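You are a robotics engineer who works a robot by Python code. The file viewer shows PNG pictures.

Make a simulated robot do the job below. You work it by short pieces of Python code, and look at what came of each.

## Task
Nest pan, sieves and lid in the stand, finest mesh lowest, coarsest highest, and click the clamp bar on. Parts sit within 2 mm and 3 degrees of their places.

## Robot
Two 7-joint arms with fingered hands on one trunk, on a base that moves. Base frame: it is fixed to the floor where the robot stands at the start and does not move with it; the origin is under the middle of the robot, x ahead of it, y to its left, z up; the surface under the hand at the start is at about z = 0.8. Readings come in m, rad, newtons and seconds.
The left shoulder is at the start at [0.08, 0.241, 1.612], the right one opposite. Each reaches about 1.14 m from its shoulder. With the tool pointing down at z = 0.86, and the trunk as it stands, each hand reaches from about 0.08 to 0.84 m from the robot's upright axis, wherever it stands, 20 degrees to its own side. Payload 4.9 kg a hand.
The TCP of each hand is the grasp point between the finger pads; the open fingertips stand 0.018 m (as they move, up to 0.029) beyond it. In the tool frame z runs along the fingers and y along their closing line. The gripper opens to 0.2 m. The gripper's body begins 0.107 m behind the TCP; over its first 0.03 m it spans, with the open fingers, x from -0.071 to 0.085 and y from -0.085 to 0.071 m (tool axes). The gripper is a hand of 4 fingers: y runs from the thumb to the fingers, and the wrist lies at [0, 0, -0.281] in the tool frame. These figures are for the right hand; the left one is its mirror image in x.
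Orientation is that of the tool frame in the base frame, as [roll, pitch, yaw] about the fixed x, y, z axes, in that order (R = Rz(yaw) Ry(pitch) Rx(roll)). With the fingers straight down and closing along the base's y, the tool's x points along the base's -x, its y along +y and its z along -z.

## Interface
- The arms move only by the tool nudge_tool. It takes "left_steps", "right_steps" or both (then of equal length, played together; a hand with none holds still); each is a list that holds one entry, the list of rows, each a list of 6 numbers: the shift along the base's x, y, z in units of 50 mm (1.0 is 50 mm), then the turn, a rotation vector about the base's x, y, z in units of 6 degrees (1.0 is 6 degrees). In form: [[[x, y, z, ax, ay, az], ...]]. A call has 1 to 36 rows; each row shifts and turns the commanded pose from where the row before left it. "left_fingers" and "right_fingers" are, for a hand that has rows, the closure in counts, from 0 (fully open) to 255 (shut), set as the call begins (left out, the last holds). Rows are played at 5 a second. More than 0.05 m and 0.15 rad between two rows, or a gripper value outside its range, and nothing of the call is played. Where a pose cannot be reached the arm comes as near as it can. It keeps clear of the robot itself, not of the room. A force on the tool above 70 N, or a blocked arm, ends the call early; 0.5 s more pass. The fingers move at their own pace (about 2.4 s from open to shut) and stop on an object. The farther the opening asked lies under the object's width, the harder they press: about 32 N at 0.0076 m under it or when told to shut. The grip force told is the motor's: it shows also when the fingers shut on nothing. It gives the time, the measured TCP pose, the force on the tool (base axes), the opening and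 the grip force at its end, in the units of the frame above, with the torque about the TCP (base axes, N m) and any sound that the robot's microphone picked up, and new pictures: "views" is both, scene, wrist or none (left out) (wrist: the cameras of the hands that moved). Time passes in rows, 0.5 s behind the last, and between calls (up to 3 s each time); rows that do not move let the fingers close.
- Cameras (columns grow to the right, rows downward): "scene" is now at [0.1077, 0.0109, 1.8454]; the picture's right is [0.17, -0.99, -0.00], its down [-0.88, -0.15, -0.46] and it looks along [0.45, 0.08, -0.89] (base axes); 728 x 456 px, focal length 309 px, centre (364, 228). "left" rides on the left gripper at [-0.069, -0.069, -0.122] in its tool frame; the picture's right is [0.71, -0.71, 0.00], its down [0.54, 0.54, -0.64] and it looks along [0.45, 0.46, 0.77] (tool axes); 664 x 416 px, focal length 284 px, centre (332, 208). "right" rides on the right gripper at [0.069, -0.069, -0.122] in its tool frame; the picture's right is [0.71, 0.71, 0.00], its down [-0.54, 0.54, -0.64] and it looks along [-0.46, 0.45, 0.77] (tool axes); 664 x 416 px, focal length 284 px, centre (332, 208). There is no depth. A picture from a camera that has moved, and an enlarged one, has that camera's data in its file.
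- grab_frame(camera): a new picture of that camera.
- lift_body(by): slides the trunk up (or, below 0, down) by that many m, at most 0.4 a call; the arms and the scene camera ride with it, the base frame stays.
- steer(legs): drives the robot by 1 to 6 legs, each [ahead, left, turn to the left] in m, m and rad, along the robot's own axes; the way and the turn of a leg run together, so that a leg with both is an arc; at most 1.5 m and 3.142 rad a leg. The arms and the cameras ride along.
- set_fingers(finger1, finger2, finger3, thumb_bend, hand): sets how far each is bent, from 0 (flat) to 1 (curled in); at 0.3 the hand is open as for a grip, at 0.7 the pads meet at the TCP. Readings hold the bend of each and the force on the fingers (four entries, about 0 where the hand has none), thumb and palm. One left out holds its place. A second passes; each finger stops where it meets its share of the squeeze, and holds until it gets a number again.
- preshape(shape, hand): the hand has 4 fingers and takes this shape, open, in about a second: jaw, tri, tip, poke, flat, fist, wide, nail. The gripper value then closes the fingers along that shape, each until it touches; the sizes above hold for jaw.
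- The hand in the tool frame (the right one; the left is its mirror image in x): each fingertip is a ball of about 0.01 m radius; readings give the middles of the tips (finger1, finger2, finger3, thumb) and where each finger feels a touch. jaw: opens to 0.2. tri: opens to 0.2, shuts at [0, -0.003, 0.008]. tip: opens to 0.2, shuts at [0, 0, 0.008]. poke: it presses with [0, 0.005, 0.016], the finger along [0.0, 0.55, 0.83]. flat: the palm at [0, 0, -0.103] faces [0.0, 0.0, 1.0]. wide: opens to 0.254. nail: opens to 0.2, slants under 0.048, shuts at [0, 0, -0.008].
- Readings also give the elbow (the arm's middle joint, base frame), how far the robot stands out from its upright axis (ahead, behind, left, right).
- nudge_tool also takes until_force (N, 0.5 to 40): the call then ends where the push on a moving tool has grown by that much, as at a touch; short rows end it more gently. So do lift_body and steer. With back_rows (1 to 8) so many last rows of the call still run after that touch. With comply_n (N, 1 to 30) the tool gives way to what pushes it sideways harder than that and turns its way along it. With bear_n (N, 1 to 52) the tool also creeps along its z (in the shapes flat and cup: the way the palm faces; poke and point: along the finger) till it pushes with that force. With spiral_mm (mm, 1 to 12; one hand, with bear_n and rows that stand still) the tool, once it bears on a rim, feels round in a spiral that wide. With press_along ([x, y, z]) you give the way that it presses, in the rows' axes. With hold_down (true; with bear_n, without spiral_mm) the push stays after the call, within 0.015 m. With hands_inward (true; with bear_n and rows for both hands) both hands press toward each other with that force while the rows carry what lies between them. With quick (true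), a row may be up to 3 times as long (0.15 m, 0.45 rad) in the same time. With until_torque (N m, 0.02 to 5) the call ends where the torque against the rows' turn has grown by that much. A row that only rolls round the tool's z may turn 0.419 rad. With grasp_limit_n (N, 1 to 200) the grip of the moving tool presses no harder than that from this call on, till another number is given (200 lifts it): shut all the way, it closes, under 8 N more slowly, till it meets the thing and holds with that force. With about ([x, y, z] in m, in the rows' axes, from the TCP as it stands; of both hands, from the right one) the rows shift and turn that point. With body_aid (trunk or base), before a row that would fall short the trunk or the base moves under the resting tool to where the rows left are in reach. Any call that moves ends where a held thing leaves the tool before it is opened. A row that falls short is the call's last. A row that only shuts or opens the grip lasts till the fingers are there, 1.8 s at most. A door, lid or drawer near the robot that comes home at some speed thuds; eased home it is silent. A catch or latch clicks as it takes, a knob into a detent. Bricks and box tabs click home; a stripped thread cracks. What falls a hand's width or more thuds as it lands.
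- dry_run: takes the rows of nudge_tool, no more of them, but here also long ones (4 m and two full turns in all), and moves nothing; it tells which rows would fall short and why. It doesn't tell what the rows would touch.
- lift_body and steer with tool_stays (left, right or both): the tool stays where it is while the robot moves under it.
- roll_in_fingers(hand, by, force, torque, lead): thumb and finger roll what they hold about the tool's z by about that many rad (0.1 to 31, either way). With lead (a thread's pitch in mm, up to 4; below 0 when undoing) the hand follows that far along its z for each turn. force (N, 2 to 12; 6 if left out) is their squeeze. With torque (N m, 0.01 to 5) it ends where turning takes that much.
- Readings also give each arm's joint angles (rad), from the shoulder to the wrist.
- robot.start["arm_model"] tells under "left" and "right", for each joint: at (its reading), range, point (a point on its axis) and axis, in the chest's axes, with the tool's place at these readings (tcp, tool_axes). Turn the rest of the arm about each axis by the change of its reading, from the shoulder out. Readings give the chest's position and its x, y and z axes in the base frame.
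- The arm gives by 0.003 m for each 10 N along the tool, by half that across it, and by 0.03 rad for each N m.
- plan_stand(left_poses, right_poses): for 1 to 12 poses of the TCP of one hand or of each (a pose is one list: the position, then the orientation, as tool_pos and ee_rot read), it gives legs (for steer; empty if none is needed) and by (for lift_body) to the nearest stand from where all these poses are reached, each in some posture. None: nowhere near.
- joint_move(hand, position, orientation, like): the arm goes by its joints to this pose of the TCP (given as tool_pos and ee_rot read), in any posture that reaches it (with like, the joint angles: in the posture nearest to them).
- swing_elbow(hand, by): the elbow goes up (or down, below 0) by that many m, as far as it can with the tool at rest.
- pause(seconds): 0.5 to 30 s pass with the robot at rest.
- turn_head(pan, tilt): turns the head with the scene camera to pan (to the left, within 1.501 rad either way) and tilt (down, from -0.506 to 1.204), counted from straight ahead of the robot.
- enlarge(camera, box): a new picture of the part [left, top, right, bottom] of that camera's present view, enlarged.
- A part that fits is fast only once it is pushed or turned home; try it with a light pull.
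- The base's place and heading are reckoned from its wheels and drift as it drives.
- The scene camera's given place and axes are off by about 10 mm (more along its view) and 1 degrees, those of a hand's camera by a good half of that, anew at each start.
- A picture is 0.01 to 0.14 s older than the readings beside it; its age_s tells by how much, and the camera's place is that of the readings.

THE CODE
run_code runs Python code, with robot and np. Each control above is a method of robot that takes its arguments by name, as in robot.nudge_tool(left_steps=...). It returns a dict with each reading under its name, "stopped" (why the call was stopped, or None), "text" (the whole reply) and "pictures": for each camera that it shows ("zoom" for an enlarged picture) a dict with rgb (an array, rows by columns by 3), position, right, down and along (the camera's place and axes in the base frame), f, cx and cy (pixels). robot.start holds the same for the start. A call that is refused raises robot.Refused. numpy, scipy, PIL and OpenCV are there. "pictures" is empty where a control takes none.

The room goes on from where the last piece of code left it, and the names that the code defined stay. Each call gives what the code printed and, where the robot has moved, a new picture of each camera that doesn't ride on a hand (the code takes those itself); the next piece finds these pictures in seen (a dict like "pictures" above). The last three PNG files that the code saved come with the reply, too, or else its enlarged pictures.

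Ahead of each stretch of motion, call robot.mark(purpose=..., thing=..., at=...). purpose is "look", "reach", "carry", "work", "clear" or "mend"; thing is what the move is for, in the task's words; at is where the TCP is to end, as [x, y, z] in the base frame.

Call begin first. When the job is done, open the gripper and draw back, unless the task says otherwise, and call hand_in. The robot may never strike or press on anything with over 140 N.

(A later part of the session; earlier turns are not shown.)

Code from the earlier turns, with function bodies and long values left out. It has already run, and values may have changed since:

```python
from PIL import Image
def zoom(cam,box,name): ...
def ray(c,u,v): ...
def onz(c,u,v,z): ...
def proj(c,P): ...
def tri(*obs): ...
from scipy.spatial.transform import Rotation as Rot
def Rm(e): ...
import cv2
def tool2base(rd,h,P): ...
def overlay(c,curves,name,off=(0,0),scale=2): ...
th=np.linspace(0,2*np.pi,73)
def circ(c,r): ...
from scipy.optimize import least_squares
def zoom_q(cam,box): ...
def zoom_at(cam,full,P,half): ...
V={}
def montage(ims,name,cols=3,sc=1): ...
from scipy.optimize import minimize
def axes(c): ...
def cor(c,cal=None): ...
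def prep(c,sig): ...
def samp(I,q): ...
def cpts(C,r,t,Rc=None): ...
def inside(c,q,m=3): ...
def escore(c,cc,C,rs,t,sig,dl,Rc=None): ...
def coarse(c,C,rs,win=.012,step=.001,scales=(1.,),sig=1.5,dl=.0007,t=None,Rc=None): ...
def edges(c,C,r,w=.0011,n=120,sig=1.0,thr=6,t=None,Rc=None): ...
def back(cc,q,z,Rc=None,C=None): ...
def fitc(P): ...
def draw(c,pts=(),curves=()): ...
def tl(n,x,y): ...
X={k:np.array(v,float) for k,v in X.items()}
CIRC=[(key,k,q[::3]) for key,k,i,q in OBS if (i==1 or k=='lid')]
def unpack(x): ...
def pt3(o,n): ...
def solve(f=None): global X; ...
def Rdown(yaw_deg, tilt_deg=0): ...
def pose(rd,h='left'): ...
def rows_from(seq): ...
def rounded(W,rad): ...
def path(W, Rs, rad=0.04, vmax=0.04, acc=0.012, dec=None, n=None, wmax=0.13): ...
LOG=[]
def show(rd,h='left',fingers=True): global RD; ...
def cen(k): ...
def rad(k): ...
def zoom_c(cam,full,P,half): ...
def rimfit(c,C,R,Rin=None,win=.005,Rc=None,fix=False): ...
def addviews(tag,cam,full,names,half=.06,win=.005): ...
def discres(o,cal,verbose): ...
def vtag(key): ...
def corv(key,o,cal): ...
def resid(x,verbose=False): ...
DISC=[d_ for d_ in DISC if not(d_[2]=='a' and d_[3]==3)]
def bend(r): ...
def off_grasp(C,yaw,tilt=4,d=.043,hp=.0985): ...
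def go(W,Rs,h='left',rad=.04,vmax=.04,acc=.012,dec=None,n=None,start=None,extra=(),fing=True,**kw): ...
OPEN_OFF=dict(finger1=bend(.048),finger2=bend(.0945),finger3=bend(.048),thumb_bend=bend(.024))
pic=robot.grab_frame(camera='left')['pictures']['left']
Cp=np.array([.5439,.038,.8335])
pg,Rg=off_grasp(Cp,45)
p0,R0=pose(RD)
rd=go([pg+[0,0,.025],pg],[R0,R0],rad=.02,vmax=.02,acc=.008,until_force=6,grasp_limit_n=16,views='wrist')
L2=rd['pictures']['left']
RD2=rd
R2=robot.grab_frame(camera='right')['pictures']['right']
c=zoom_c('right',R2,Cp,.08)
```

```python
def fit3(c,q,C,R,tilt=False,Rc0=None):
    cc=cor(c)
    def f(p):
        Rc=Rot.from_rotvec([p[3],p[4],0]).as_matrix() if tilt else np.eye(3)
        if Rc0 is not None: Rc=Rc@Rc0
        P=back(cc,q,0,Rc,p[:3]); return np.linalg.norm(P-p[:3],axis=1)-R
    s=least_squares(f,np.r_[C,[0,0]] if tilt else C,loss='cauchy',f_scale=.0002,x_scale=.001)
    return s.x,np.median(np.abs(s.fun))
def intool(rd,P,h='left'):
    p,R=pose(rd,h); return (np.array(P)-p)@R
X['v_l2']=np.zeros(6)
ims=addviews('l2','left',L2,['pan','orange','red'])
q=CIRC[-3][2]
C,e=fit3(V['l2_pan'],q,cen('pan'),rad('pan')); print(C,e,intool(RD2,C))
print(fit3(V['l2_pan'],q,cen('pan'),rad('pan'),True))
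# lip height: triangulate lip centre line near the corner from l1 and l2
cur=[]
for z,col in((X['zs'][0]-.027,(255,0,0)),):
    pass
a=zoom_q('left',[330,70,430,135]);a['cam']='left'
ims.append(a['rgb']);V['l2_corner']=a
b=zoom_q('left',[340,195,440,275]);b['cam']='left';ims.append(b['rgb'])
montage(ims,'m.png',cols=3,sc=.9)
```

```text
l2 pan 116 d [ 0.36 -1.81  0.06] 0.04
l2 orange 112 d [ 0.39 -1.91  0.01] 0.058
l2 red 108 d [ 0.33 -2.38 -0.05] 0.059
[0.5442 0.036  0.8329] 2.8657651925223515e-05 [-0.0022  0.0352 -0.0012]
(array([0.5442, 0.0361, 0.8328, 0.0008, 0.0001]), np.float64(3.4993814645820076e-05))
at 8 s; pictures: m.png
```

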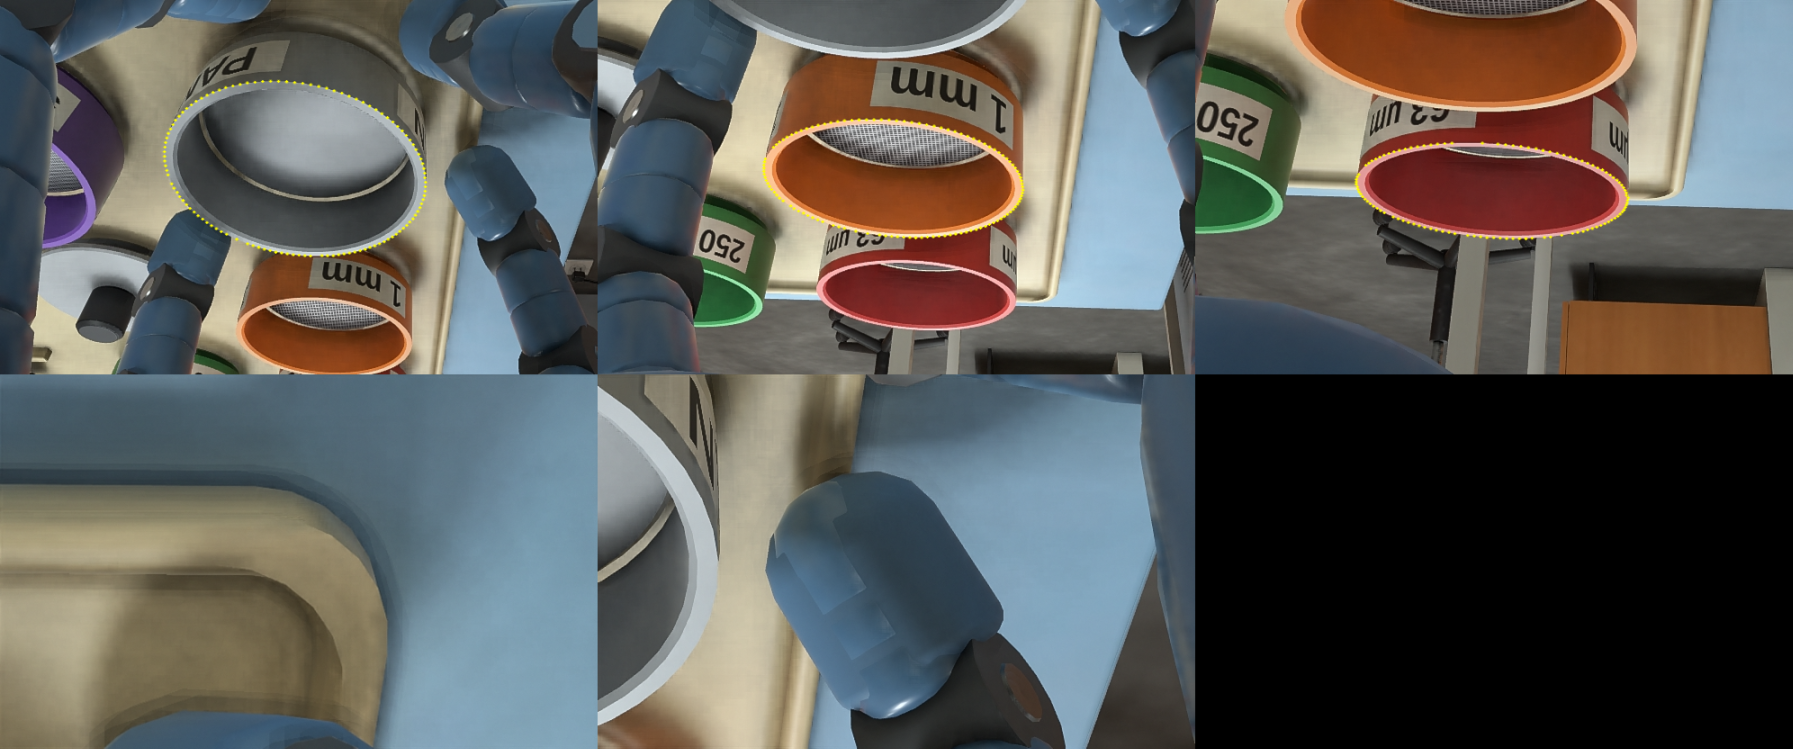

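```python
rd=show(robot.nudge_tool(left_steps=[[[0,0,.002/.05,0,0,0]]]))
CLOSE_OFF=dict(finger1=bend(.032),finger2=bend(.079),finger3=bend(.032),thumb_bend=bend(.010))
rd=show(robot.set_fingers(hand='left',**CLOSE_OFF))
def held(tag,k,guess_tool,Rr=None,Rin=.0374,half=.06,win=.004):
    full=robot.grab_frame(camera='left')['pictures']['left']; p,R=pose(RD)
    C0=p+R@np.array(guess_tool); Rr=Rr or X['Rs'][0]
    c=V[tag+'_'+k]=zoom_c('left',full,C0,half)
    q,f,e=rimfit(c,C0,Rr,Rin,win)
    C,e=fit3(c,q,C0,Rr,True)
    print('held',k,len(q),'C',C[:3],'tilt deg',np.degrees(C[3:]).round(2),'tool',intool(RD,C[:3]),'res',round(e*1e3,3))
    return C,full,draw(c,[q])
C,full,im=held('l3','pan',[-.002,.035,.001])
montage([full['rgb'],im],'m.png',cols=2)
```

```text
t 8.4 stopped None pos [0.5194 0.0115 0.8314] yaw 45.03 z axis [ 0.0449  0.0506 -0.9977] F [-1.2, 1.4, 4.5] T [0.17, 0.15, -0.04]
  open 0.0403 grip 2.3 bend [0.54, 0.36, 0.54, 0.64] ff [0.0, 0.0, 4.8, 0.0, 0.0, 0.0] tips [[-0.0494, -0.0006, 0.0083], [-0.0004, 0.0948, 0.0085], [0.0495, -0.0001, 0.0091], [0.0002, -0.025, 0.0075]]
  > left_touch: [-, -, [0.049, -0.0049, 0.0194], -]
t 9.6 stopped None pos [0.5189 0.0119 0.8329] yaw 45.08 z axis [ 0.0392  0.0492 -0.998 ] F [-2.1, 0.2, 7.2] T [0.13, 0.22, 0.02]
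  open 0.0206 grip 8.1 bend [0.6, 0.4, 0.55, 0.7] ff [0.1, 5.7, 4.7, 0.0, 6.4, 0.0] tips [[-0.0336, -0.0001, 0.0075], [-0.0002, 0.0862, 0.0084], [0.0473, -0.0005, 0.0094], [-0.0003, -0.0115, 0.0087]]
  > left_mean force: [-0.83, 1.44, 6.09]
  > left_touch: [-, [0.0011, 0.0774, 0.0075], [0.0461, -0.0064, 0.0198], [-0.001, -0.0039, 0.0095]]
  > right_mean force: [-0.06, 0.02, -0.22]
held pan 47 C [0.5455 0.0354 0.8331] tilt deg [ 0.63 -0.62] tool [-0.0023  0.0354  0.002 ] res 0.036
at 10 s; pictures: scene, m.png
```

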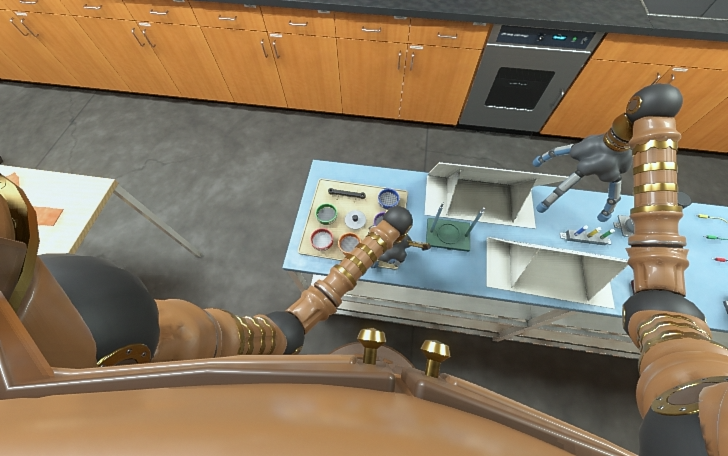

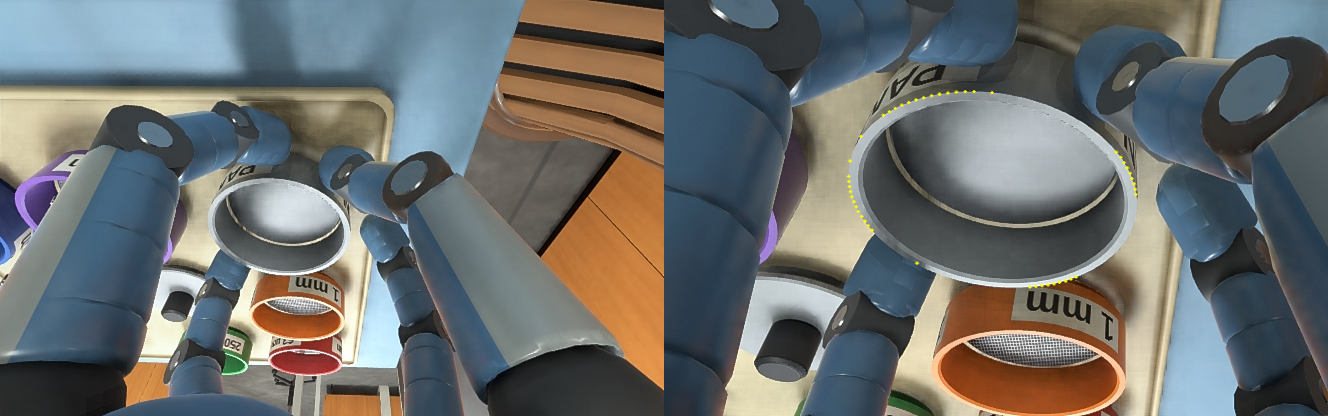

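```python
robot.mark(purpose='carry',thing='pan',at=[.62,-.2,.845])
rd=show(robot.nudge_tool(left_steps=[[[0,0,.003/.05,0,0,0],[0,0,.004/.05,0,0,0]]]))
rd=show(robot.set_fingers(hand='left',finger1=bend(.028),finger3=bend(.028)))
def held(tag,k,guess_tool,Rr=None,Rin=.0374,half=.06,win=.003):
    full=robot.grab_frame(camera='left')['pictures']['left']; p,R=pose(RD)
    C0=p+R@np.array(guess_tool); Rr=Rr or X['Rs'][0]
    c=V[tag+'_'+k]=zoom_c('left',full,C0,half)
    C,Rc=fit_rim5(c,C0,Rr,Rin,win)
    q=edges(c,C,Rr,sig=1.2,w=.0007,Rc=Rc)
    P,e=fit3(c,q,C,Rr,True)
    print('held',k,len(q),'C',P[:3],'tilt deg',np.degrees(P[3:]).round(2),'tool',intool(RD,P[:3]),'res',round(e*1e3,3))
    return P,full,draw(c,[q]),q
def fit_rim5(c,C0,Rr,Rin,win):
    rs=(Rr,) if Rin is None else (Rin,Rr)
    C2,s=coarse(c,C0,rs,win=win,step=.001,scales=(.97,1,1.03),sig=2)
    cc=cor(c); C2=cc['position']+(C2-cc['position'])/s
    t=np.linspace(0,2*np.pi,90,endpoint=False)
    f=lambda p:-escore(c,cc,C2+p[:3]/1e3,rs,t,1.5,.0004,Rot.from_rotvec([p[3]/40,p[4]/40,0]).as_matrix())
    r=minimize(f,np.zeros(5),method='Nelder-Mead',options=dict(initial_simplex=np.r_[np.zeros((1,5)),np.eye(5)*.7],xatol=.02,fatol=1e-3))
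    p=r.x; return C2+p[:3]/1e3,Rot.from_rotvec([p[3]/40,p[4]/40,0]).as_matrix()
C,full,im,q=held('l4','pan',[-.002,.035,.002])
montage([full['rgb'],im],'m.png',cols=2)
```

```text
t 10.5 stopped None pos [0.5198 0.0121 0.8369] yaw 45.16 z axis [ 0.0462  0.0451 -0.9979] F [-0.6, 0.2, 0.1] T [-0.04, 0.04, 0.0]
  open 0.0215 grip 2.3 bend [0.61, 0.42, 0.56, 0.7] ff [1.9, 2.7, 0.0, 0.0, 0.8, 0.0] tips [[-0.0331, -0.0017, 0.0078], [0.0007, 0.0814, 0.0078], [0.0447, -0.0001, 0.0101], [0.0001, -0.0168, 0.0111]]
  > left_touch: [[-0.0281, 0.005, 0.0077], [0.0011, 0.0729, 0.0078], -, [-0.0005, -0.0084, 0.0109]]
t 11.8 stopped None pos [0.5199 0.012  0.8368] yaw 45.16 z axis [ 0.0462  0.0451 -0.9979] F [0.7, -0.9, -0.7] T [0.0, 0.03, -0.01]
  open 0.019 grip 4.3 bend [0.61, 0.4, 0.62, 0.7] ff [1.2, 4.5, 3.0, 0.1, 0.2, 0.1] tips [[-0.0324, -0.0002, 0.0084], [-0.0004, 0.0841, 0.0083], [0.0296, -0.0015, 0.0082], [0.0001, -0.0128, 0.0092]]
  > left_mean force: [-0.21, -0.09, -0.19]
  > left_touch: [[-0.0263, 0.0052, 0.0087], [0.0004, 0.0764, 0.0078], [0.0252, 0.0038, 0.0093], -]
  > right_mean force: [-0.21, 0.21, 0.23]
held pan 117 C [0.5473 0.0379 0.8359] tilt deg [ 0.13 -2.29] tool [-0.0012  0.0376  0.0033] res 0.037
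at 12 s; pictures: scene, m.png
```

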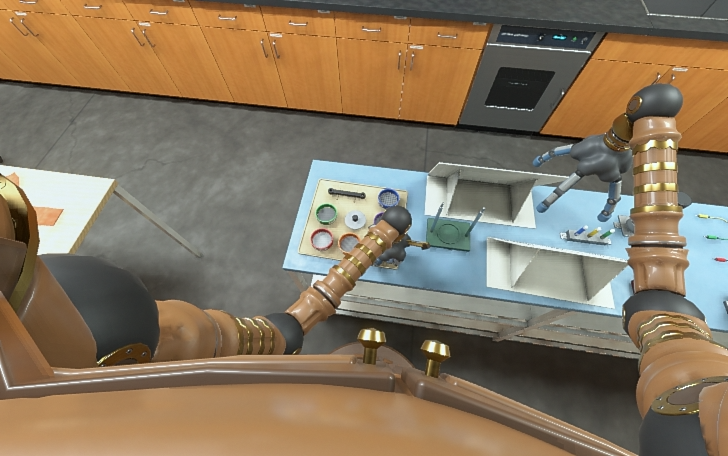

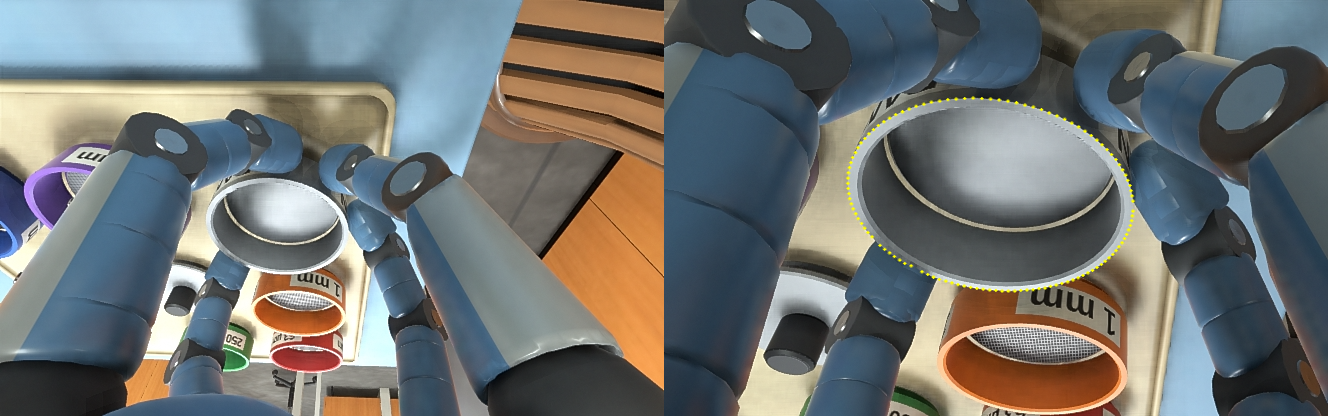

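```python
rd=show(robot.set_fingers(hand='left',finger1=bend(.02),finger2=bend(.066),finger3=bend(.02),thumb_bend=.7))
C,full,im,q=held('l5','pan',[-.001,.037,.003])
montage([full['rgb'],im],'m.png',cols=2)
```

```text
t 13.1 stopped None pos [0.52   0.0121 0.8372] yaw 45.16 z axis [ 0.0462  0.0451 -0.9979] F [-0.2, -0.5, 0.7] T [0.01, 0.0, 0.0]
  open 0.0233 grip 5.5 bend [0.59, 0.4, 0.63, 0.7] ff [2.3, 4.9, 4.3, 0.0, 0.0, 0.1] tips [[-0.0357, 0.0005, 0.0128], [0.0001, 0.0836, 0.0091], [0.0254, -0.0038, 0.0107], [0.0001, -0.0159, 0.0113]]
  > left_mean force: [-0.14, -0.08, 0.04]
  > left_touch: [[-0.0292, 0.007, 0.0123], [0.0001, 0.0762, 0.0091], [0.0219, 0.0039, 0.0112], -]
  > right_mean force: [0.12, -0.12, -0.13]
held pan 82 C [0.5478 0.0317 0.8345] tilt deg [ 6.34 -1.56] tool [-0.0059  0.0333  0.0049] res 0.116
at 13 s; pictures: scene, m.png
```

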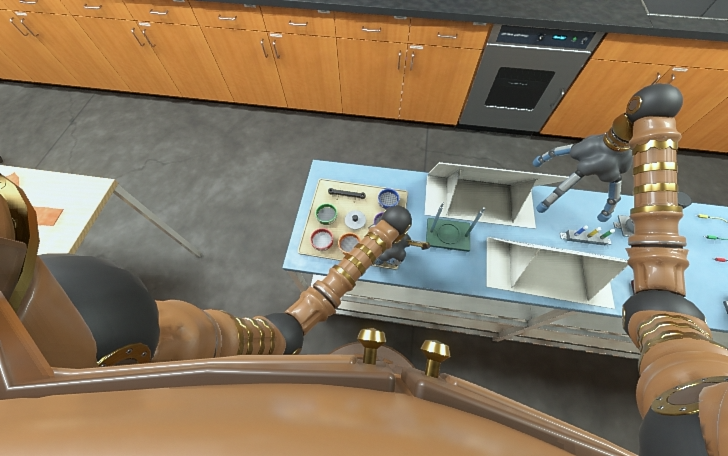

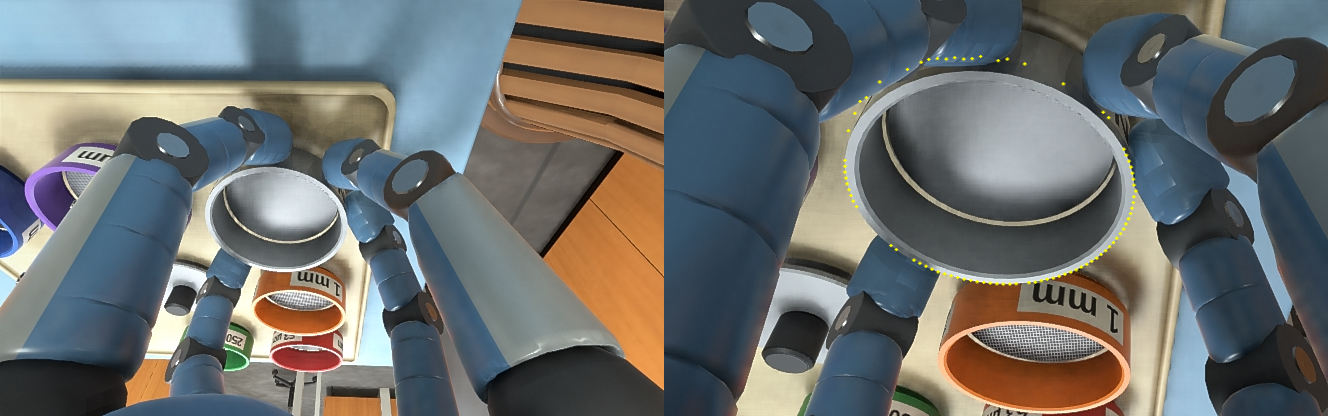

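```python
def fit_rim5(c,C0,Rr,Rin,win,starts=40,seed=0,tl=2.):
    rs=(Rr,) if Rin is None else (Rin,Rr); cc=cor(c)
    t=np.linspace(0,2*np.pi,72,endpoint=False); rng=np.random.default_rng(seed)
    RR=lambda p:Rot.from_rotvec([p[3]/40,p[4]/40,0]).as_matrix()
    f=lambda p,sg,dl:-escore(c,cc,C0+p[:3]/1e3,rs,t,sg,dl,RR(p))
    cand=rng.uniform(-1,1,(1500,5))*np.r_[[win*1e3]*3,tl,tl]
    sc=np.array([f(p,3,.001) for p in cand]); res=[]
    for p in cand[np.argsort(sc)[:8]]:
        r=minimize(f,p,args=(2,.0006),method='Nelder-Mead',options=dict(initial_simplex=p+np.r_[np.zeros((1,5)),np.eye(5)*.8],xatol=.05,fatol=1e-2))
        res.append((r.fun,r.x))
    p=min(res,key=lambda a:a[0])[1]
    p=minimize(f,p,args=(1.2,.0003),method='Nelder-Mead',options=dict(initial_simplex=p+np.r_[np.zeros((1,5)),np.eye(5)*.3],xatol=.01,fatol=1e-3)).x
    return C0+p[:3]/1e3,RR(p)
C,full,im,q=held('l5','pan',[-.004,.035,.003],win=.004)
R5=robot.grab_frame(camera='right')['pictures']['right']
c=zoom_c('right',R5,Cp,.08)
montage([im,c['rgb']],'m.png',cols=2)
print(RD['text'])
```

```text
held pan 119 C [0.5479 0.0349 0.8339] tilt deg [ 3.73 -2.54] tool [-0.0037  0.0356  0.0056] res 0.036
time_s: 13.1
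left_tool_pos: [0.52, 0.0121, 0.8372]
left_ee_rot: [3.077, 0.001, 2.359]
left_ft_force: [-0.2, -0.5, 0.7]
left_mean force: [-0.14, -0.08, 0.04]
left_ft_torque: [0.01, 0.0, 0.0]
left_opening: 0.0233
left_grip_force: 5.5
left_shape: fingers
left_bend: [0.59, 0.4, 0.63, 0.7]
left_finger forces: [2.3, 4.9, 4.3, 0.0, 0.0, 0.1]
left_fingertips: [[-0.0357, 0.0005, 0.0128], [0.0001, 0.0836, 0.0091], [0.0254, -0.0038, 0.0107], [0.0001, -0.0159, 0.0113]]
left_touch: [[-0.0292, 0.007, 0.0123], [0.0001, 0.0762, 0.0091], [0.0219, 0.0039, 0.0112], -]
left_joint angles: [-0.278, 0.075, -0.257, 1.48, -0.044, -1.531, 1.323]
left_elbow: [0.1448, 0.213, 1.1704]
right_tool_pos: [0.6879, -0.4594, 1.1319]
right_ee_rot: [3.14, 0.002, -2.357]
right_ft_force: [0.1, -0.1, 0.1]
right_mean force: [0.12, -0.12, -0.13]
right_ft_torque: [0.0, 0.0, 0.02]
right_opening: 0.1998
right_grip_force: 0.0
right_shape: jaw
right_bend: [0.3, 0.3, 0.3, 0.3]
right_finger forces: [0.1, 0.1, 0.0, 0.0, 0.1, 0.0]
right_fingertips: [[0.1092, 0.0, 0.0084], [0.0007, 0.1093, 0.0087], [-0.1096, -0.0001, 0.0082], [0.0, -0.1095, 0.0076]]
right_joint angles: [0.953, 0.721, -0.942, 1.557, 0.614, -1.953, -2.246]
right_elbow: [0.2877, -0.4755, 1.2931]
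trunk travel left (down, up): [-0.629, 0.211]
robot x, y, heading: [0.0002, 0.0014, 0.002]
stands out: [0.782, 0.3, 0.335, 0.589]
chest position: [0.0051, -0.0029, 1.6117]
chest axes: [[1.0, 0.0, -0.0036], [0.0, 1.0, 0.0017], [0.0036, -0.0017, 1.0]]
head pan, tilt: [0.171, 1.093]
at 13 s; pictures: m.png
```

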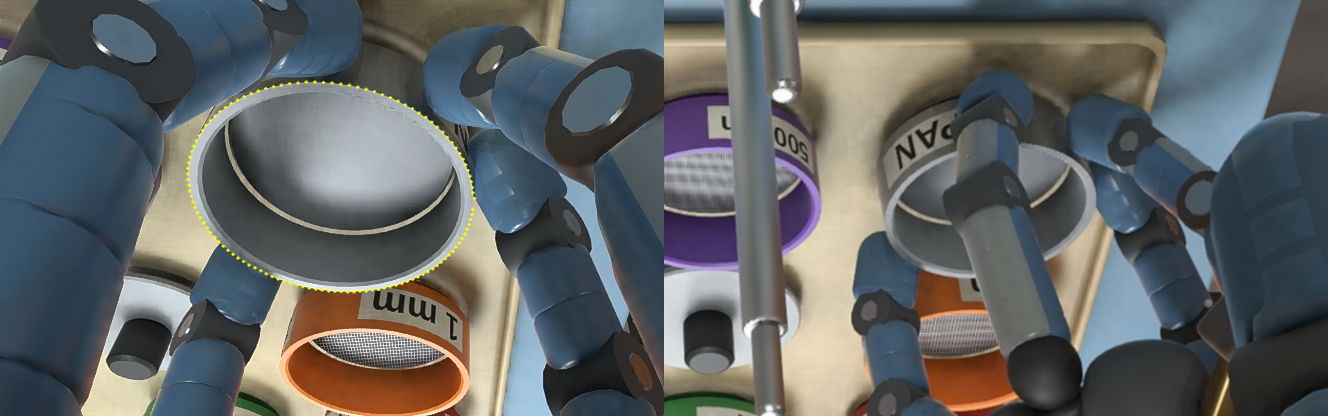

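```python
rd=show(robot.pause(seconds=1.0))
C,full,im,q=held('l6','pan',[-.004,.035,.005],win=.003)
a=zoom_q('left',[220,90,420,260])
montage([im,a['rgb']],'m.png',cols=2)
```

```text
t 14.1 stopped None pos [0.5199 0.0118 0.8372] yaw 45.16 z axis [ 0.0462  0.0451 -0.9979] F [-0.1, -1.1, 0.9] T [-0.03, 0.0, -0.01]
  open 0.0214 grip 6.8 bend [0.59, 0.4, 0.62, 0.7] ff [2.5, 5.2, 4.3, 0.1, 0.8, 0.0] tips [[-0.034, 0.0008, 0.0138], [0.0003, 0.0848, 0.0092], [0.0272, -0.0027, 0.0105], [-0.001, -0.0123, 0.0081]]
  > left_mean force: [0.0, -0.44, 1.02]
  > left_touch: [[-0.028, 0.0076, 0.0118], [0.0004, 0.0775, 0.008], [0.0233, 0.004, 0.0116], [-0.0001, -0.0033, 0.0096]]
  > right_mean force: [-0.12, -0.1, -0.02]
held pan 119 C [0.5483 0.0353 0.8336] tilt deg [ 3.33 -2.4 ] tool [-0.0036  0.0364  0.006 ] res 0.049
at 14 s; pictures: scene, m.png
```

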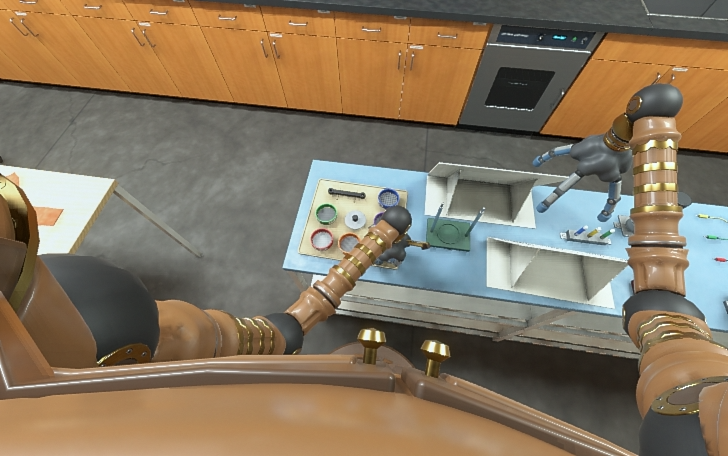

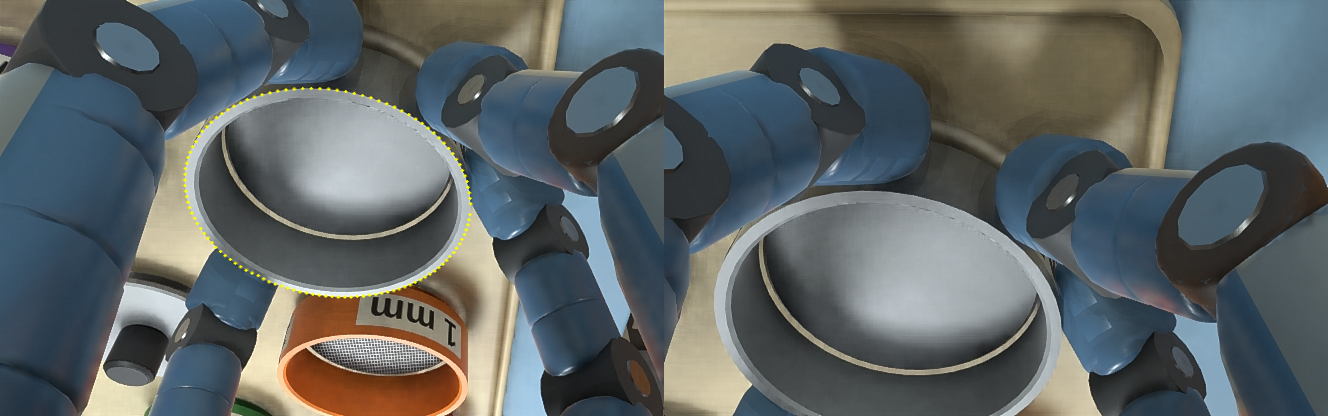

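```python
YAW=float(np.degrees(np.arctan2(*(X['pL']-X['pR'])[::-1]))-90); print(YAW)
ct=intool(RD,C[:3])
def tcp_for(Cw,R,ct): return np.array(Cw)-R@ct
p0,R0=pose(RD)
Rs_=[R0,Rdown(40,3),Rdown(8,2),Rdown(YAW,2)]
Cs=[C[:3]+[0,0,.04],[.545,-.04,.88],[.548,-.197,.88],[.59,-.2025,.878]]
W=[tcp_for(c_,R_,ct) for c_,R_ in zip(Cs,Rs_)]
rd=go(W,Rs_,rad=[.03,.04,.04],vmax=.03,acc=.008)
C,full,im,q=held('l7','pan',ct,win=.004)
L7=full;RD7=RD
R7=robot.grab_frame(camera='right')['pictures']['right']
S7=robot.grab_frame(camera='scene')['pictures']['scene']
c=zoom_c('right',R7,[.63,-.2,.87],.13); s=zoom_c('scene',S7,[.63,-.2,.87],.13)
montage([full['rgb'],im,c['rgb'],s['rgb']],'m.png',cols=2)
```

```text
1.6146566658464394
t 15.8 stopped stopped in row 7 (left hand): the held thing left the tool; the commanded pose is now the measured one pos [ 0.5149 -0.0622  0.8847] yaw 38.27 z axis [ 0.0376  0.0373 -0.9986] F [0.0, 0.6, -0.2] T [0.01, -0.01, 0.0]
  open 0.0174 grip 0.0 bend [0.61, 0.44, 0.64, 0.7] ff [0.0, 0.0, 0.1, 0.1, 0.0, 0.0] tips [[-0.03, 0.0024, 0.0104], [-0.0002, 0.0752, 0.0097], [0.0232, 0.002, 0.0106], [0.0005, -0.0094, 0.0087]]
  > stopped in row 7 (left hand): the held thing left the tool; the commanded pose is now the measured one
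  rows 13 err mm [-38.4 137.8   2. ]
held pan 55 C [ 0.5425 -0.0504  0.8877] tilt deg [-1.54 -0.74] tool [-0.0078  0.0291 -0.0015] res 0.22
at 16 s; pictures: scene, m.png
```

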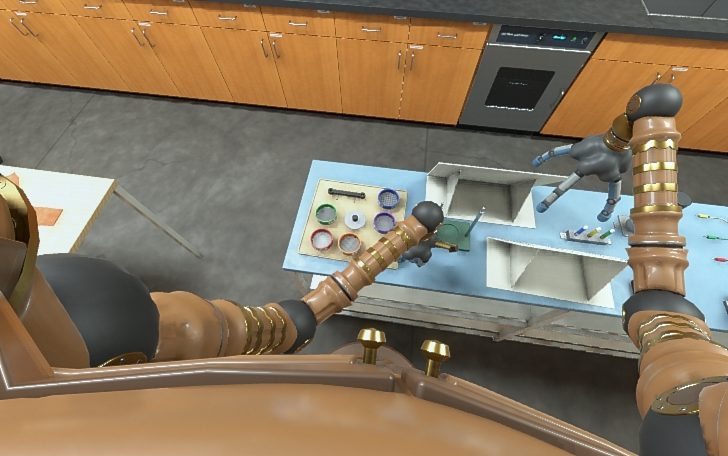

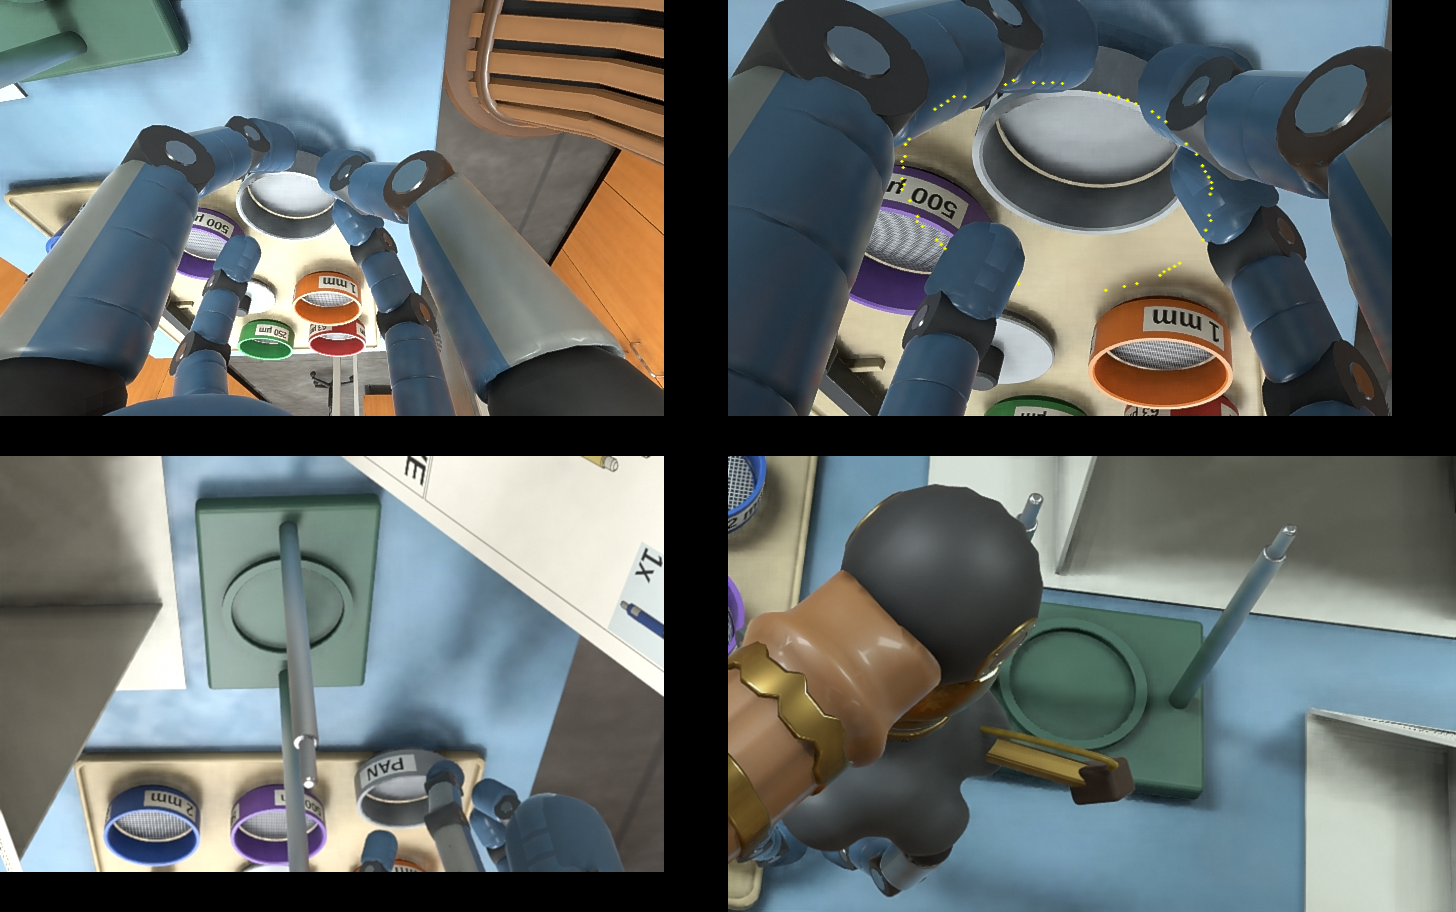

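```python
for i in range(3):
    rd=robot.pause(seconds=.5); print(rd['left_fingertips'],rd['left_bend'],rd['left_mean force'],rd['left_tool_pos'])
RD=rd
print([l_ for l_ in LOG[-1]['text'].split('\n') if 'left' in l_ or 'sound' in l_])
L8=robot.grab_frame(camera='left')['pictures']['left']
R8=robot.grab_frame(camera='right')['pictures']['right']
g=np.array([.55,.0,.838])
cl=V['l8_pan']=zoom_c('left',L8,g,.075); cr=V['r8_pan']=zoom_c('right',R8,g,.075)
montage([cl['rgb'],cr['rgb']],'m.png',cols=2)
print({k:v for k,v in cl.items() if k in('f','cx','cy')},{k:v for k,v in cr.items() if k in('f','cx','cy')})
```

```text
[[-0.03, 0.0024, 0.0104], [-0.0002, 0.0752, 0.0097], [0.0232, 0.002, 0.0106], [0.0005, -0.0094, 0.0087]] [0.61, 0.44, 0.64, 0.7] [-0.25, -0.12, -0.28] [0.5155, -0.0635, 0.885]
[[-0.03, 0.0024, 0.0104], [-0.0002, 0.0752, 0.0097], [0.0232, 0.002, 0.0106], [0.0003, -0.0064, 0.0059]] [0.61, 0.44, 0.64, 0.71] [0.16, 0.06, 0.17] [0.5155, -0.0632, 0.8849]
[[-0.03, 0.0024, 0.0104], [-0.0002, 0.0752, 0.0097], [0.0232, 0.002, 0.0106], [-0.0001, -0.0039, 0.0031]] [0.61, 0.44, 0.64, 0.71] [-0.09, -0.19, 0.18] [0.5154, -0.0631, 0.885]
['left_tool_pos: [0.5149, -0.0622, 0.8847]', 'left_ee_rot: [3.089, -0.006, 2.239]', 'left_ft_force: [0.0, 0.6, -0.2]', 'left_ft_torque: [0.01, -0.01, 0.0]', 'left_opening: 0.0174', 'left_grip_force: 0.0', 'left_shape: fingers', 'left_bend: [0.61, 0.44, 0.64, 0.7]', 'left_finger forces: [0.0, 0.0, 0.1, 0.1, 0.0, 0.0]', 'left_fingertips: [[-0.03, 0.0024, 0.0104], [-0.0002, 0.0752, 0.0097], [0.0232, 0.002, 0.0106], [0.0005, -0.0094, 0.0087]]', 'left_joint angles: [-0.367, 0.161, -0.319, 1.496, -0.005, -1.637, 1.349]', 'left_elbow: [0.1808, 0.1915, 1.1737]', "left joints allow a turn about the tool's z of: [5.411, -1.571]", 'trunk travel left (down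, up): [-0.629, 0.211]', 'stopped in row 7 (left hand): the held thing left the tool; the commanded pose is now the measured one']
{'f': 636.2, 'cx': 414.8, 'cy': 167.7} {'f': 1849.0, 'cx': -54.8, 'cy': -240.5}
at 17 s; pictures: scene, m.png
```

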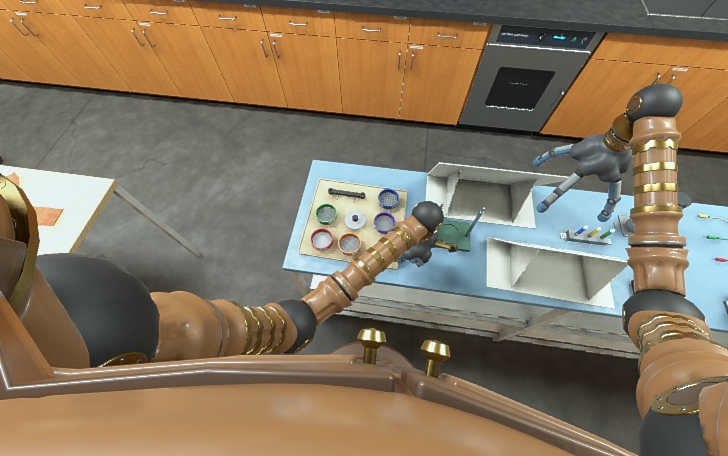

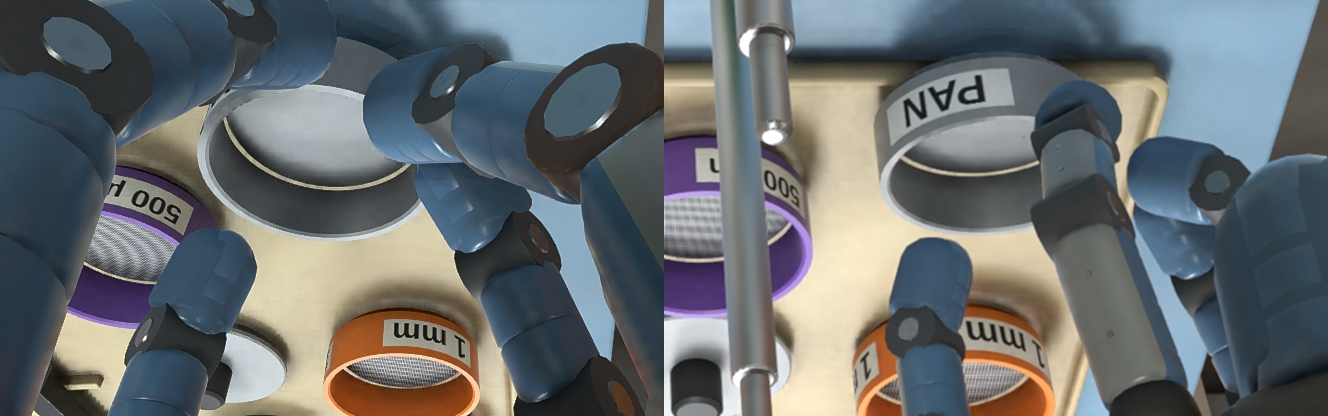

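```python
def fitview(c,C0,Rr=None,Rin=.0374,win=.004,tl=2.,label=''):
    Rr=Rr or X['Rs'][0]
    C,Rc=fit_rim5(c,np.array(C0),Rr,Rin,win,tl=tl)
    q=edges(c,C,Rr,sig=1.2,w=.0007,Rc=Rc)
    P,e=fit3(c,q,C,Rr,True)
    Rc=Rot.from_rotvec([P[3],P[4],0]).as_matrix()
    q=q[np.abs(np.linalg.norm(back(cor(c),q,0,Rc,P[:3])-P[:3],axis=1)-Rr)<.0002]
    P,e=fit3(c,q,P[:3],Rr,True)
    print(label,len(q),'C',P[:3],'tilt deg',np.degrees(P[3:]).round(2),'res',round(e*1e3,3))
    return P,q
print(onz(cor(cl),322,161,.835),onz(cor(cr),986-664+0,170,.835))
g=onz(cor(cl),322,161,.835)
Pl,ql=fitview(cl,g,tl=4.,win=.005,label='left pan')
Pr,qr=fitview(cr,Pl[:3],tl=4.,win=.005,label='right pan')
ims=[draw(cl,[ql]),draw(cr,[qr])]
for k in('orange','red','green'):
    c=V['l8_'+k]=zoom_c('left',L8,cen(k),.06); P,q=fitview(c,cen(k),label='left '+k,tl=.3); print('   d',((P[:3]-cen(k))*1e3).round(1)); ims.append(draw(c,[q]))
for k in('blue','purple'):
    c=V['r8_'+k]=zoom_c('right',R8,cen(k),.06); P,q=fitview(c,cen(k),label='right '+k,tl=.3); print('   d',((P[:3]-cen(k))*1e3).round(1))
montage(ims[:4],'m.png',cols=2)
```

```text
[ 0.5497 -0.02    0.835 ] [ 0.5555 -0.0187  0.835 ]
left pan 22 C [ 0.5497 -0.0189  0.8378] tilt deg [-6.3  -2.52] res 0.085
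right pan 42 C [ 0.5583 -0.0506  0.8618] tilt deg [-9.01  0.31] res 0.082
left orange 101 C [0.5448 0.1488 0.8326] tilt deg [ 0.09 -0.09] res 0.038
   d [ 0.1 -1.9 -0. ]
left red 95 C [0.5442 0.2523 0.8326] tilt deg [ 0.04 -0.02] res 0.047
   d [-0.  -2.1 -0.1]
left green 98 C [0.6518 0.2617 0.8325] tilt deg [ 0.08 -0.04] res 0.037
   d [ 0.1 -1.6 -0.2]
right blue 102 C [0.7618 0.0387 0.8323] tilt deg [0.05 0.02] res 0.032
   d [ 0.5 -1.8 -0.4]
right purple 85 C [0.654  0.0374 0.8327] tilt deg [-0.06 -0.12] res 0.032
   d [ 0.6 -2.2 -0. ]
at 17 s; pictures: m.png
```

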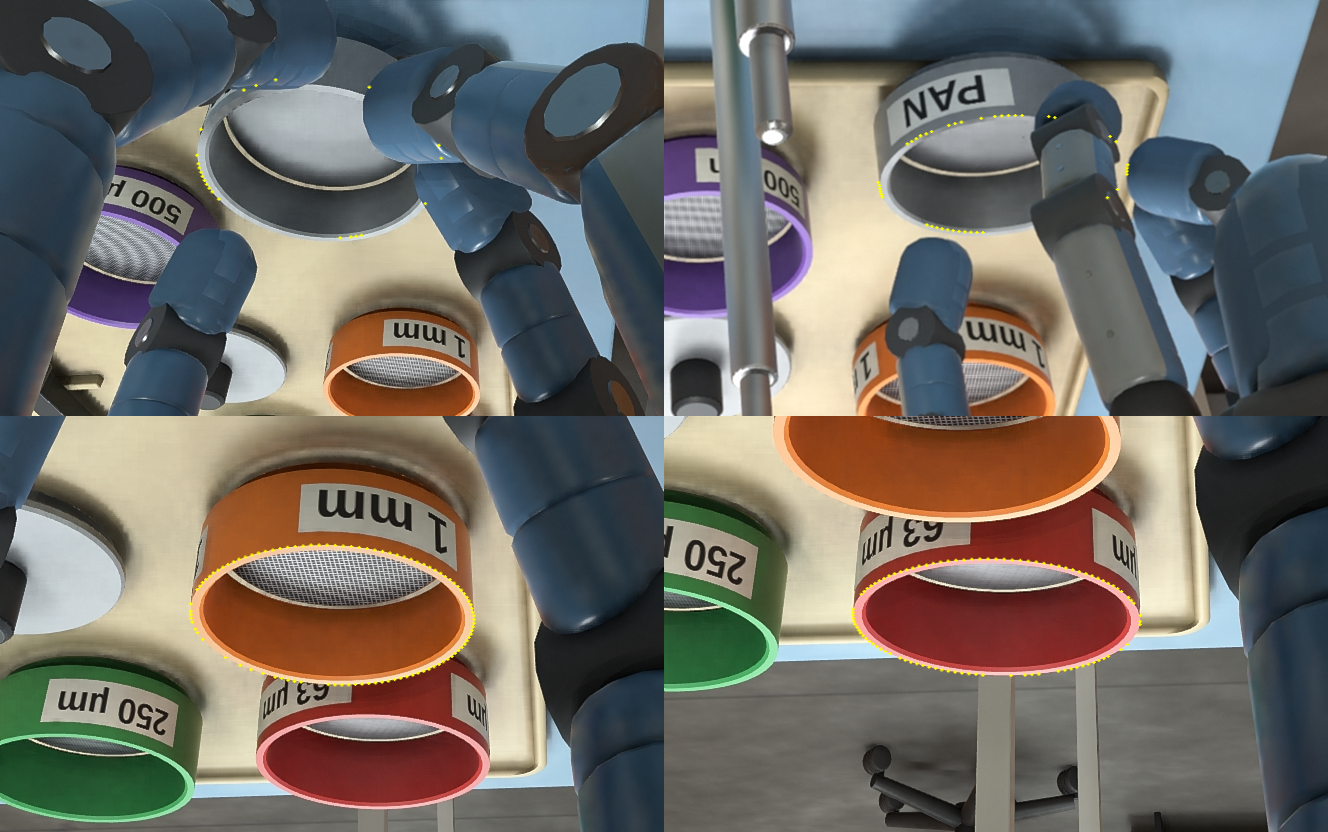

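```python
def jointfit(views,pts,C0,Rr,offs=None):
    offs=offs or [np.zeros(3)]*len(views)
    def f(p):
        Rc=Rot.from_rotvec([p[3],p[4],0]).as_matrix(); r=[]
        for c,q,o in zip(views,pts,offs):
            P=back(cor(c),np.array(q,float),0,Rc,p[:3]+o); r.append(np.linalg.norm(P-p[:3]-o,axis=1)-Rr)
        return np.concatenate(r)
    s=least_squares(f,C0,loss='cauchy',f_scale=.0002,x_scale=.001); return s.x,np.median(np.abs(s.fun))
pl=[(199,150),(213,193),(260,226),(330,240),(390,226),(420,203),(204,120)]
pr=[(a-664,b) for a,b in [(879,185),(890,205),(930,225),(985,232),(1030,226),(885,160),(920,127),(975,109),(1020,106)]]
offs=[np.zeros(3),np.array([.0005,0,0])]
P,e=jointfit([cl,cr],[pl,pr],np.r_[.55,-.02,.835,0,0],.0409,offs); print(P,e)
for it in range(2):
    Rc=Rot.from_rotvec([P[3],P[4],0]).as_matrix()
    qs=[edges(c,P[:3]+o,.0409,w=.0009,sig=1.2,Rc=Rc) for c,o in zip((cl,cr),offs)]
    P,e=jointfit([cl,cr],qs,P,.0409,offs); print(P,np.degrees(P[3:]),e)
Ppan=P.copy(); Rc=Rot.from_rotvec([P[3],P[4],0]).as_matrix()
def sieve_curves(C,Rc=np.eye(3),sk=(.0362,.032)):
    n=Rc[:,2]
    return [(cpts(C,.0409,th,Rc),(255,0,0)),(cpts(C-.024*n,.0409,th,Rc),(0,255,0)),(cpts(C-sk[1]*n,sk[0],th,Rc),(0,255,255))]
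ims=[draw(cl,curves=sieve_curves(P[:3],Rc)),draw(cr,curves=sieve_curves(P[:3]+offs[1],Rc))]
c=zoom_c('left',L8,cen('orange')+[0,-.03,-.02],.03); ims.append(draw(c,curves=sieve_curves(np.array([.5448,.1488,.8326]))))
c=zoom_c('left',L8,cen('green')+[0,-.03,-.02],.035); ims.append(draw(c,curves=sieve_curves(np.array([.6518,.2617,.8325]))))
montage(ims,'m.png',cols=2)
```

```text
[ 0.5521 -0.0164  0.8343 -0.0623 -0.0328] 0.0002352044455312327
[ 0.5519 -0.0164  0.8342 -0.0646 -0.0438] [-3.6997 -2.5094] 0.00020617313863754982
[ 0.5517 -0.0165  0.8343 -0.066  -0.0504] [-3.7815 -2.8886] 0.00016324525789160327
at 17 s; pictures: m.png
```

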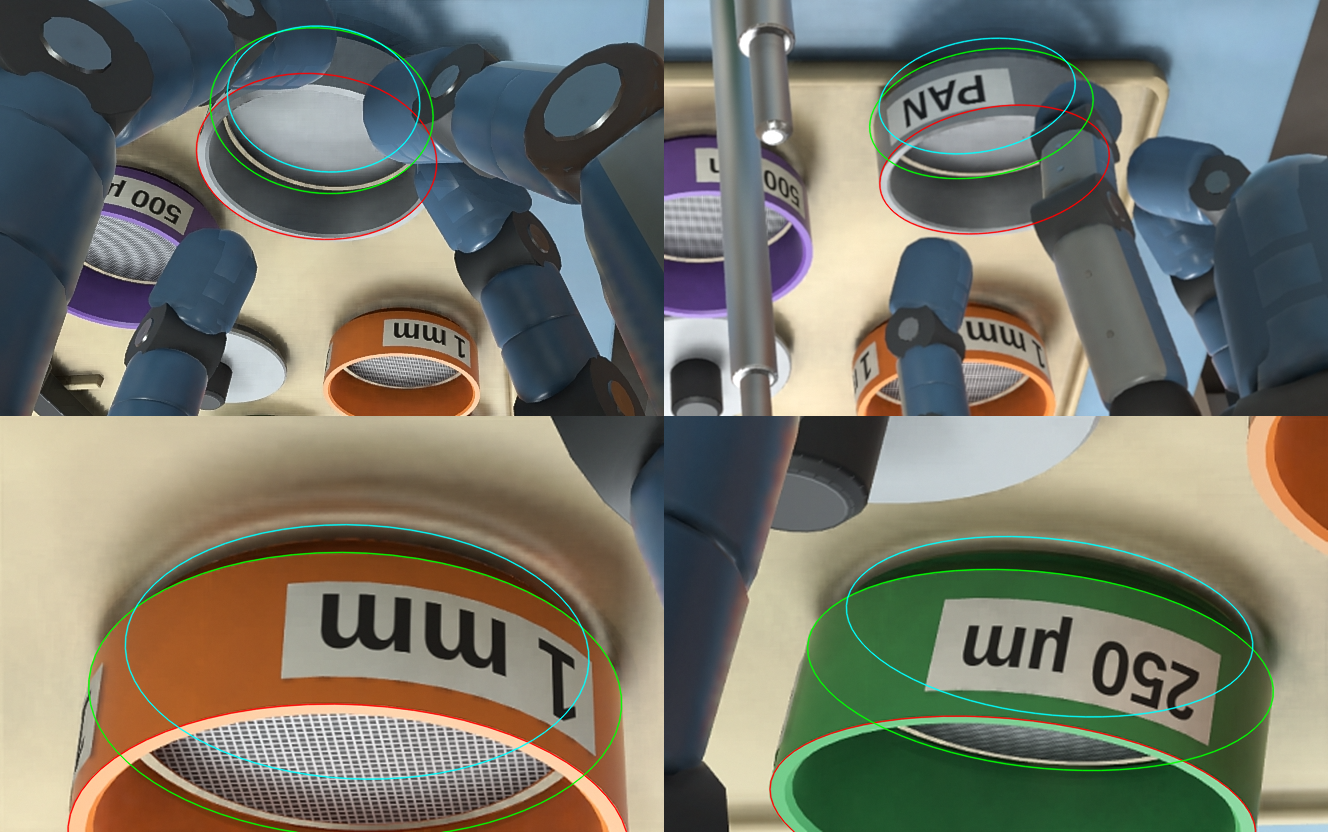

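```python
def model_score(c,cc,C,Rc,sig,dl,terms):
    I=prep(c,sig); n=Rc[:,2]; a0=np.arctan2(*(cc['position'][:2]-C[:2])[::-1]); s=0
    for r,h,lo,hi,m,w in terms:
        t=a0+np.linspace(lo,hi,m)
        a=proj(cc,cpts(C-h*n,r-dl,t,Rc)); b=proj(cc,cpts(C-h*n,r+dl,t,Rc))
        s+=w*np.sqrt(np.linalg.norm(samp(I,a)-samp(I,b),axis=-1)*inside(c,a)).mean()
    return s
# learn inner radii on the orange sieve
c=V['l8_orange'];cc=cor(c);Co=np.array([.5448,.1488,.8326])
for h,lo,hi in((0,-1,1),(0,2.2,4),(.024,2.4,3.9)):
    rr=np.arange(.030,.043,.0001); v=np.array([model_score(c,cc,Co,np.eye(3),.8,.0002,[(r,h,lo,hi,60,1)]) for r in rr])
    print(h,lo,[(round(float(rr[i]),4),round(float(v[i]),1)) for i in range(1,len(v)-1) if v[i]>v[i-1] and v[i]>v[i+1] and v[i]>.6*v.max()])
TERMS=[(.0409,0,0,2*np.pi,72,1),(.0381,0,0,2*np.pi,72,.7),(.0409,.024,-1.1,1.1,30,.5),(.0372,.024,2.1,4.2,30,.5)]
def multifit(views,C0,tilt0=(0,0),offs=None,win=.003,tl=.07,terms=None,N=1200):
    terms=terms or TERMS
    offs=offs or [np.zeros(3)]*len(views); ccs=[cor(c) for c in views]; rng=np.random.default_rng(1)
    RR=lambda p:Rot.from_rotvec([tilt0[0]+p[3]/40,tilt0[1]+p[4]/40,0]).as_matrix()
    f=lambda p,sg,dl:-sum(model_score(c,cc,C0+o+p[:3]/1e3,RR(p),sg,dl,terms) for c,cc,o in zip(views,ccs,offs))
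    cand=rng.uniform(-1,1,(N,5))*np.r_[[win*1e3]*3,tl*40,tl*40]
    sc=np.array([f(p,3,.001) for p in cand]); res=[]
    for p in cand[np.argsort(sc)[:8]]:
        r=minimize(f,p,args=(2,.0006),method='Nelder-Mead',options=dict(initial_simplex=p+np.r_[np.zeros((1,5)),np.eye(5)*.8],xatol=.05,fatol=1e-2))
        r=minimize(f,r.x,args=(1.2,.0003),method='Nelder-Mead',options=dict(initial_simplex=r.x+np.r_[np.zeros((1,5)),np.eye(5)*.3],xatol=.02,fatol=1e-3))
        res.append((r.fun,r.x))
    v,p=min(res,key=lambda a:a[0]); Rc=RR(p)
    print('fit C',C0+p[:3]/1e3,'tilt deg',np.degrees(Rot.from_matrix(Rc).as_rotvec()[:2]).round(2),'score',np.sort([round(a[0],2) for a in res])[:4])
    return C0+p[:3]/1e3,Rc
Cpan,Rpan=multifit([cl,cr],Ppan[:3],(-.09,0),offs,tl=.08)
ims=[draw(cl,curves=sieve_curves(Cpan,Rpan,(.036,.03))),draw(cr,curves=sieve_curves(Cpan+offs[1],Rpan,(.036,.03)))]
montage(ims,'m.png',cols=2)
```

```text
0 -1 [(0.0383, 6.6), (0.041, 8.8)]
0 2.2 [(0.0354, 5.1), (0.0383, 6.3), (0.041, 6.9)]
0.024 2.4 [(0.0365, 6.0), (0.0385, 6.8)]
fit C [ 0.5515 -0.0156  0.8363] tilt deg [-6.47  0.09] score [-22.57 -22.57 -22.57 -22.57]
at 17 s; pictures: m.png
```

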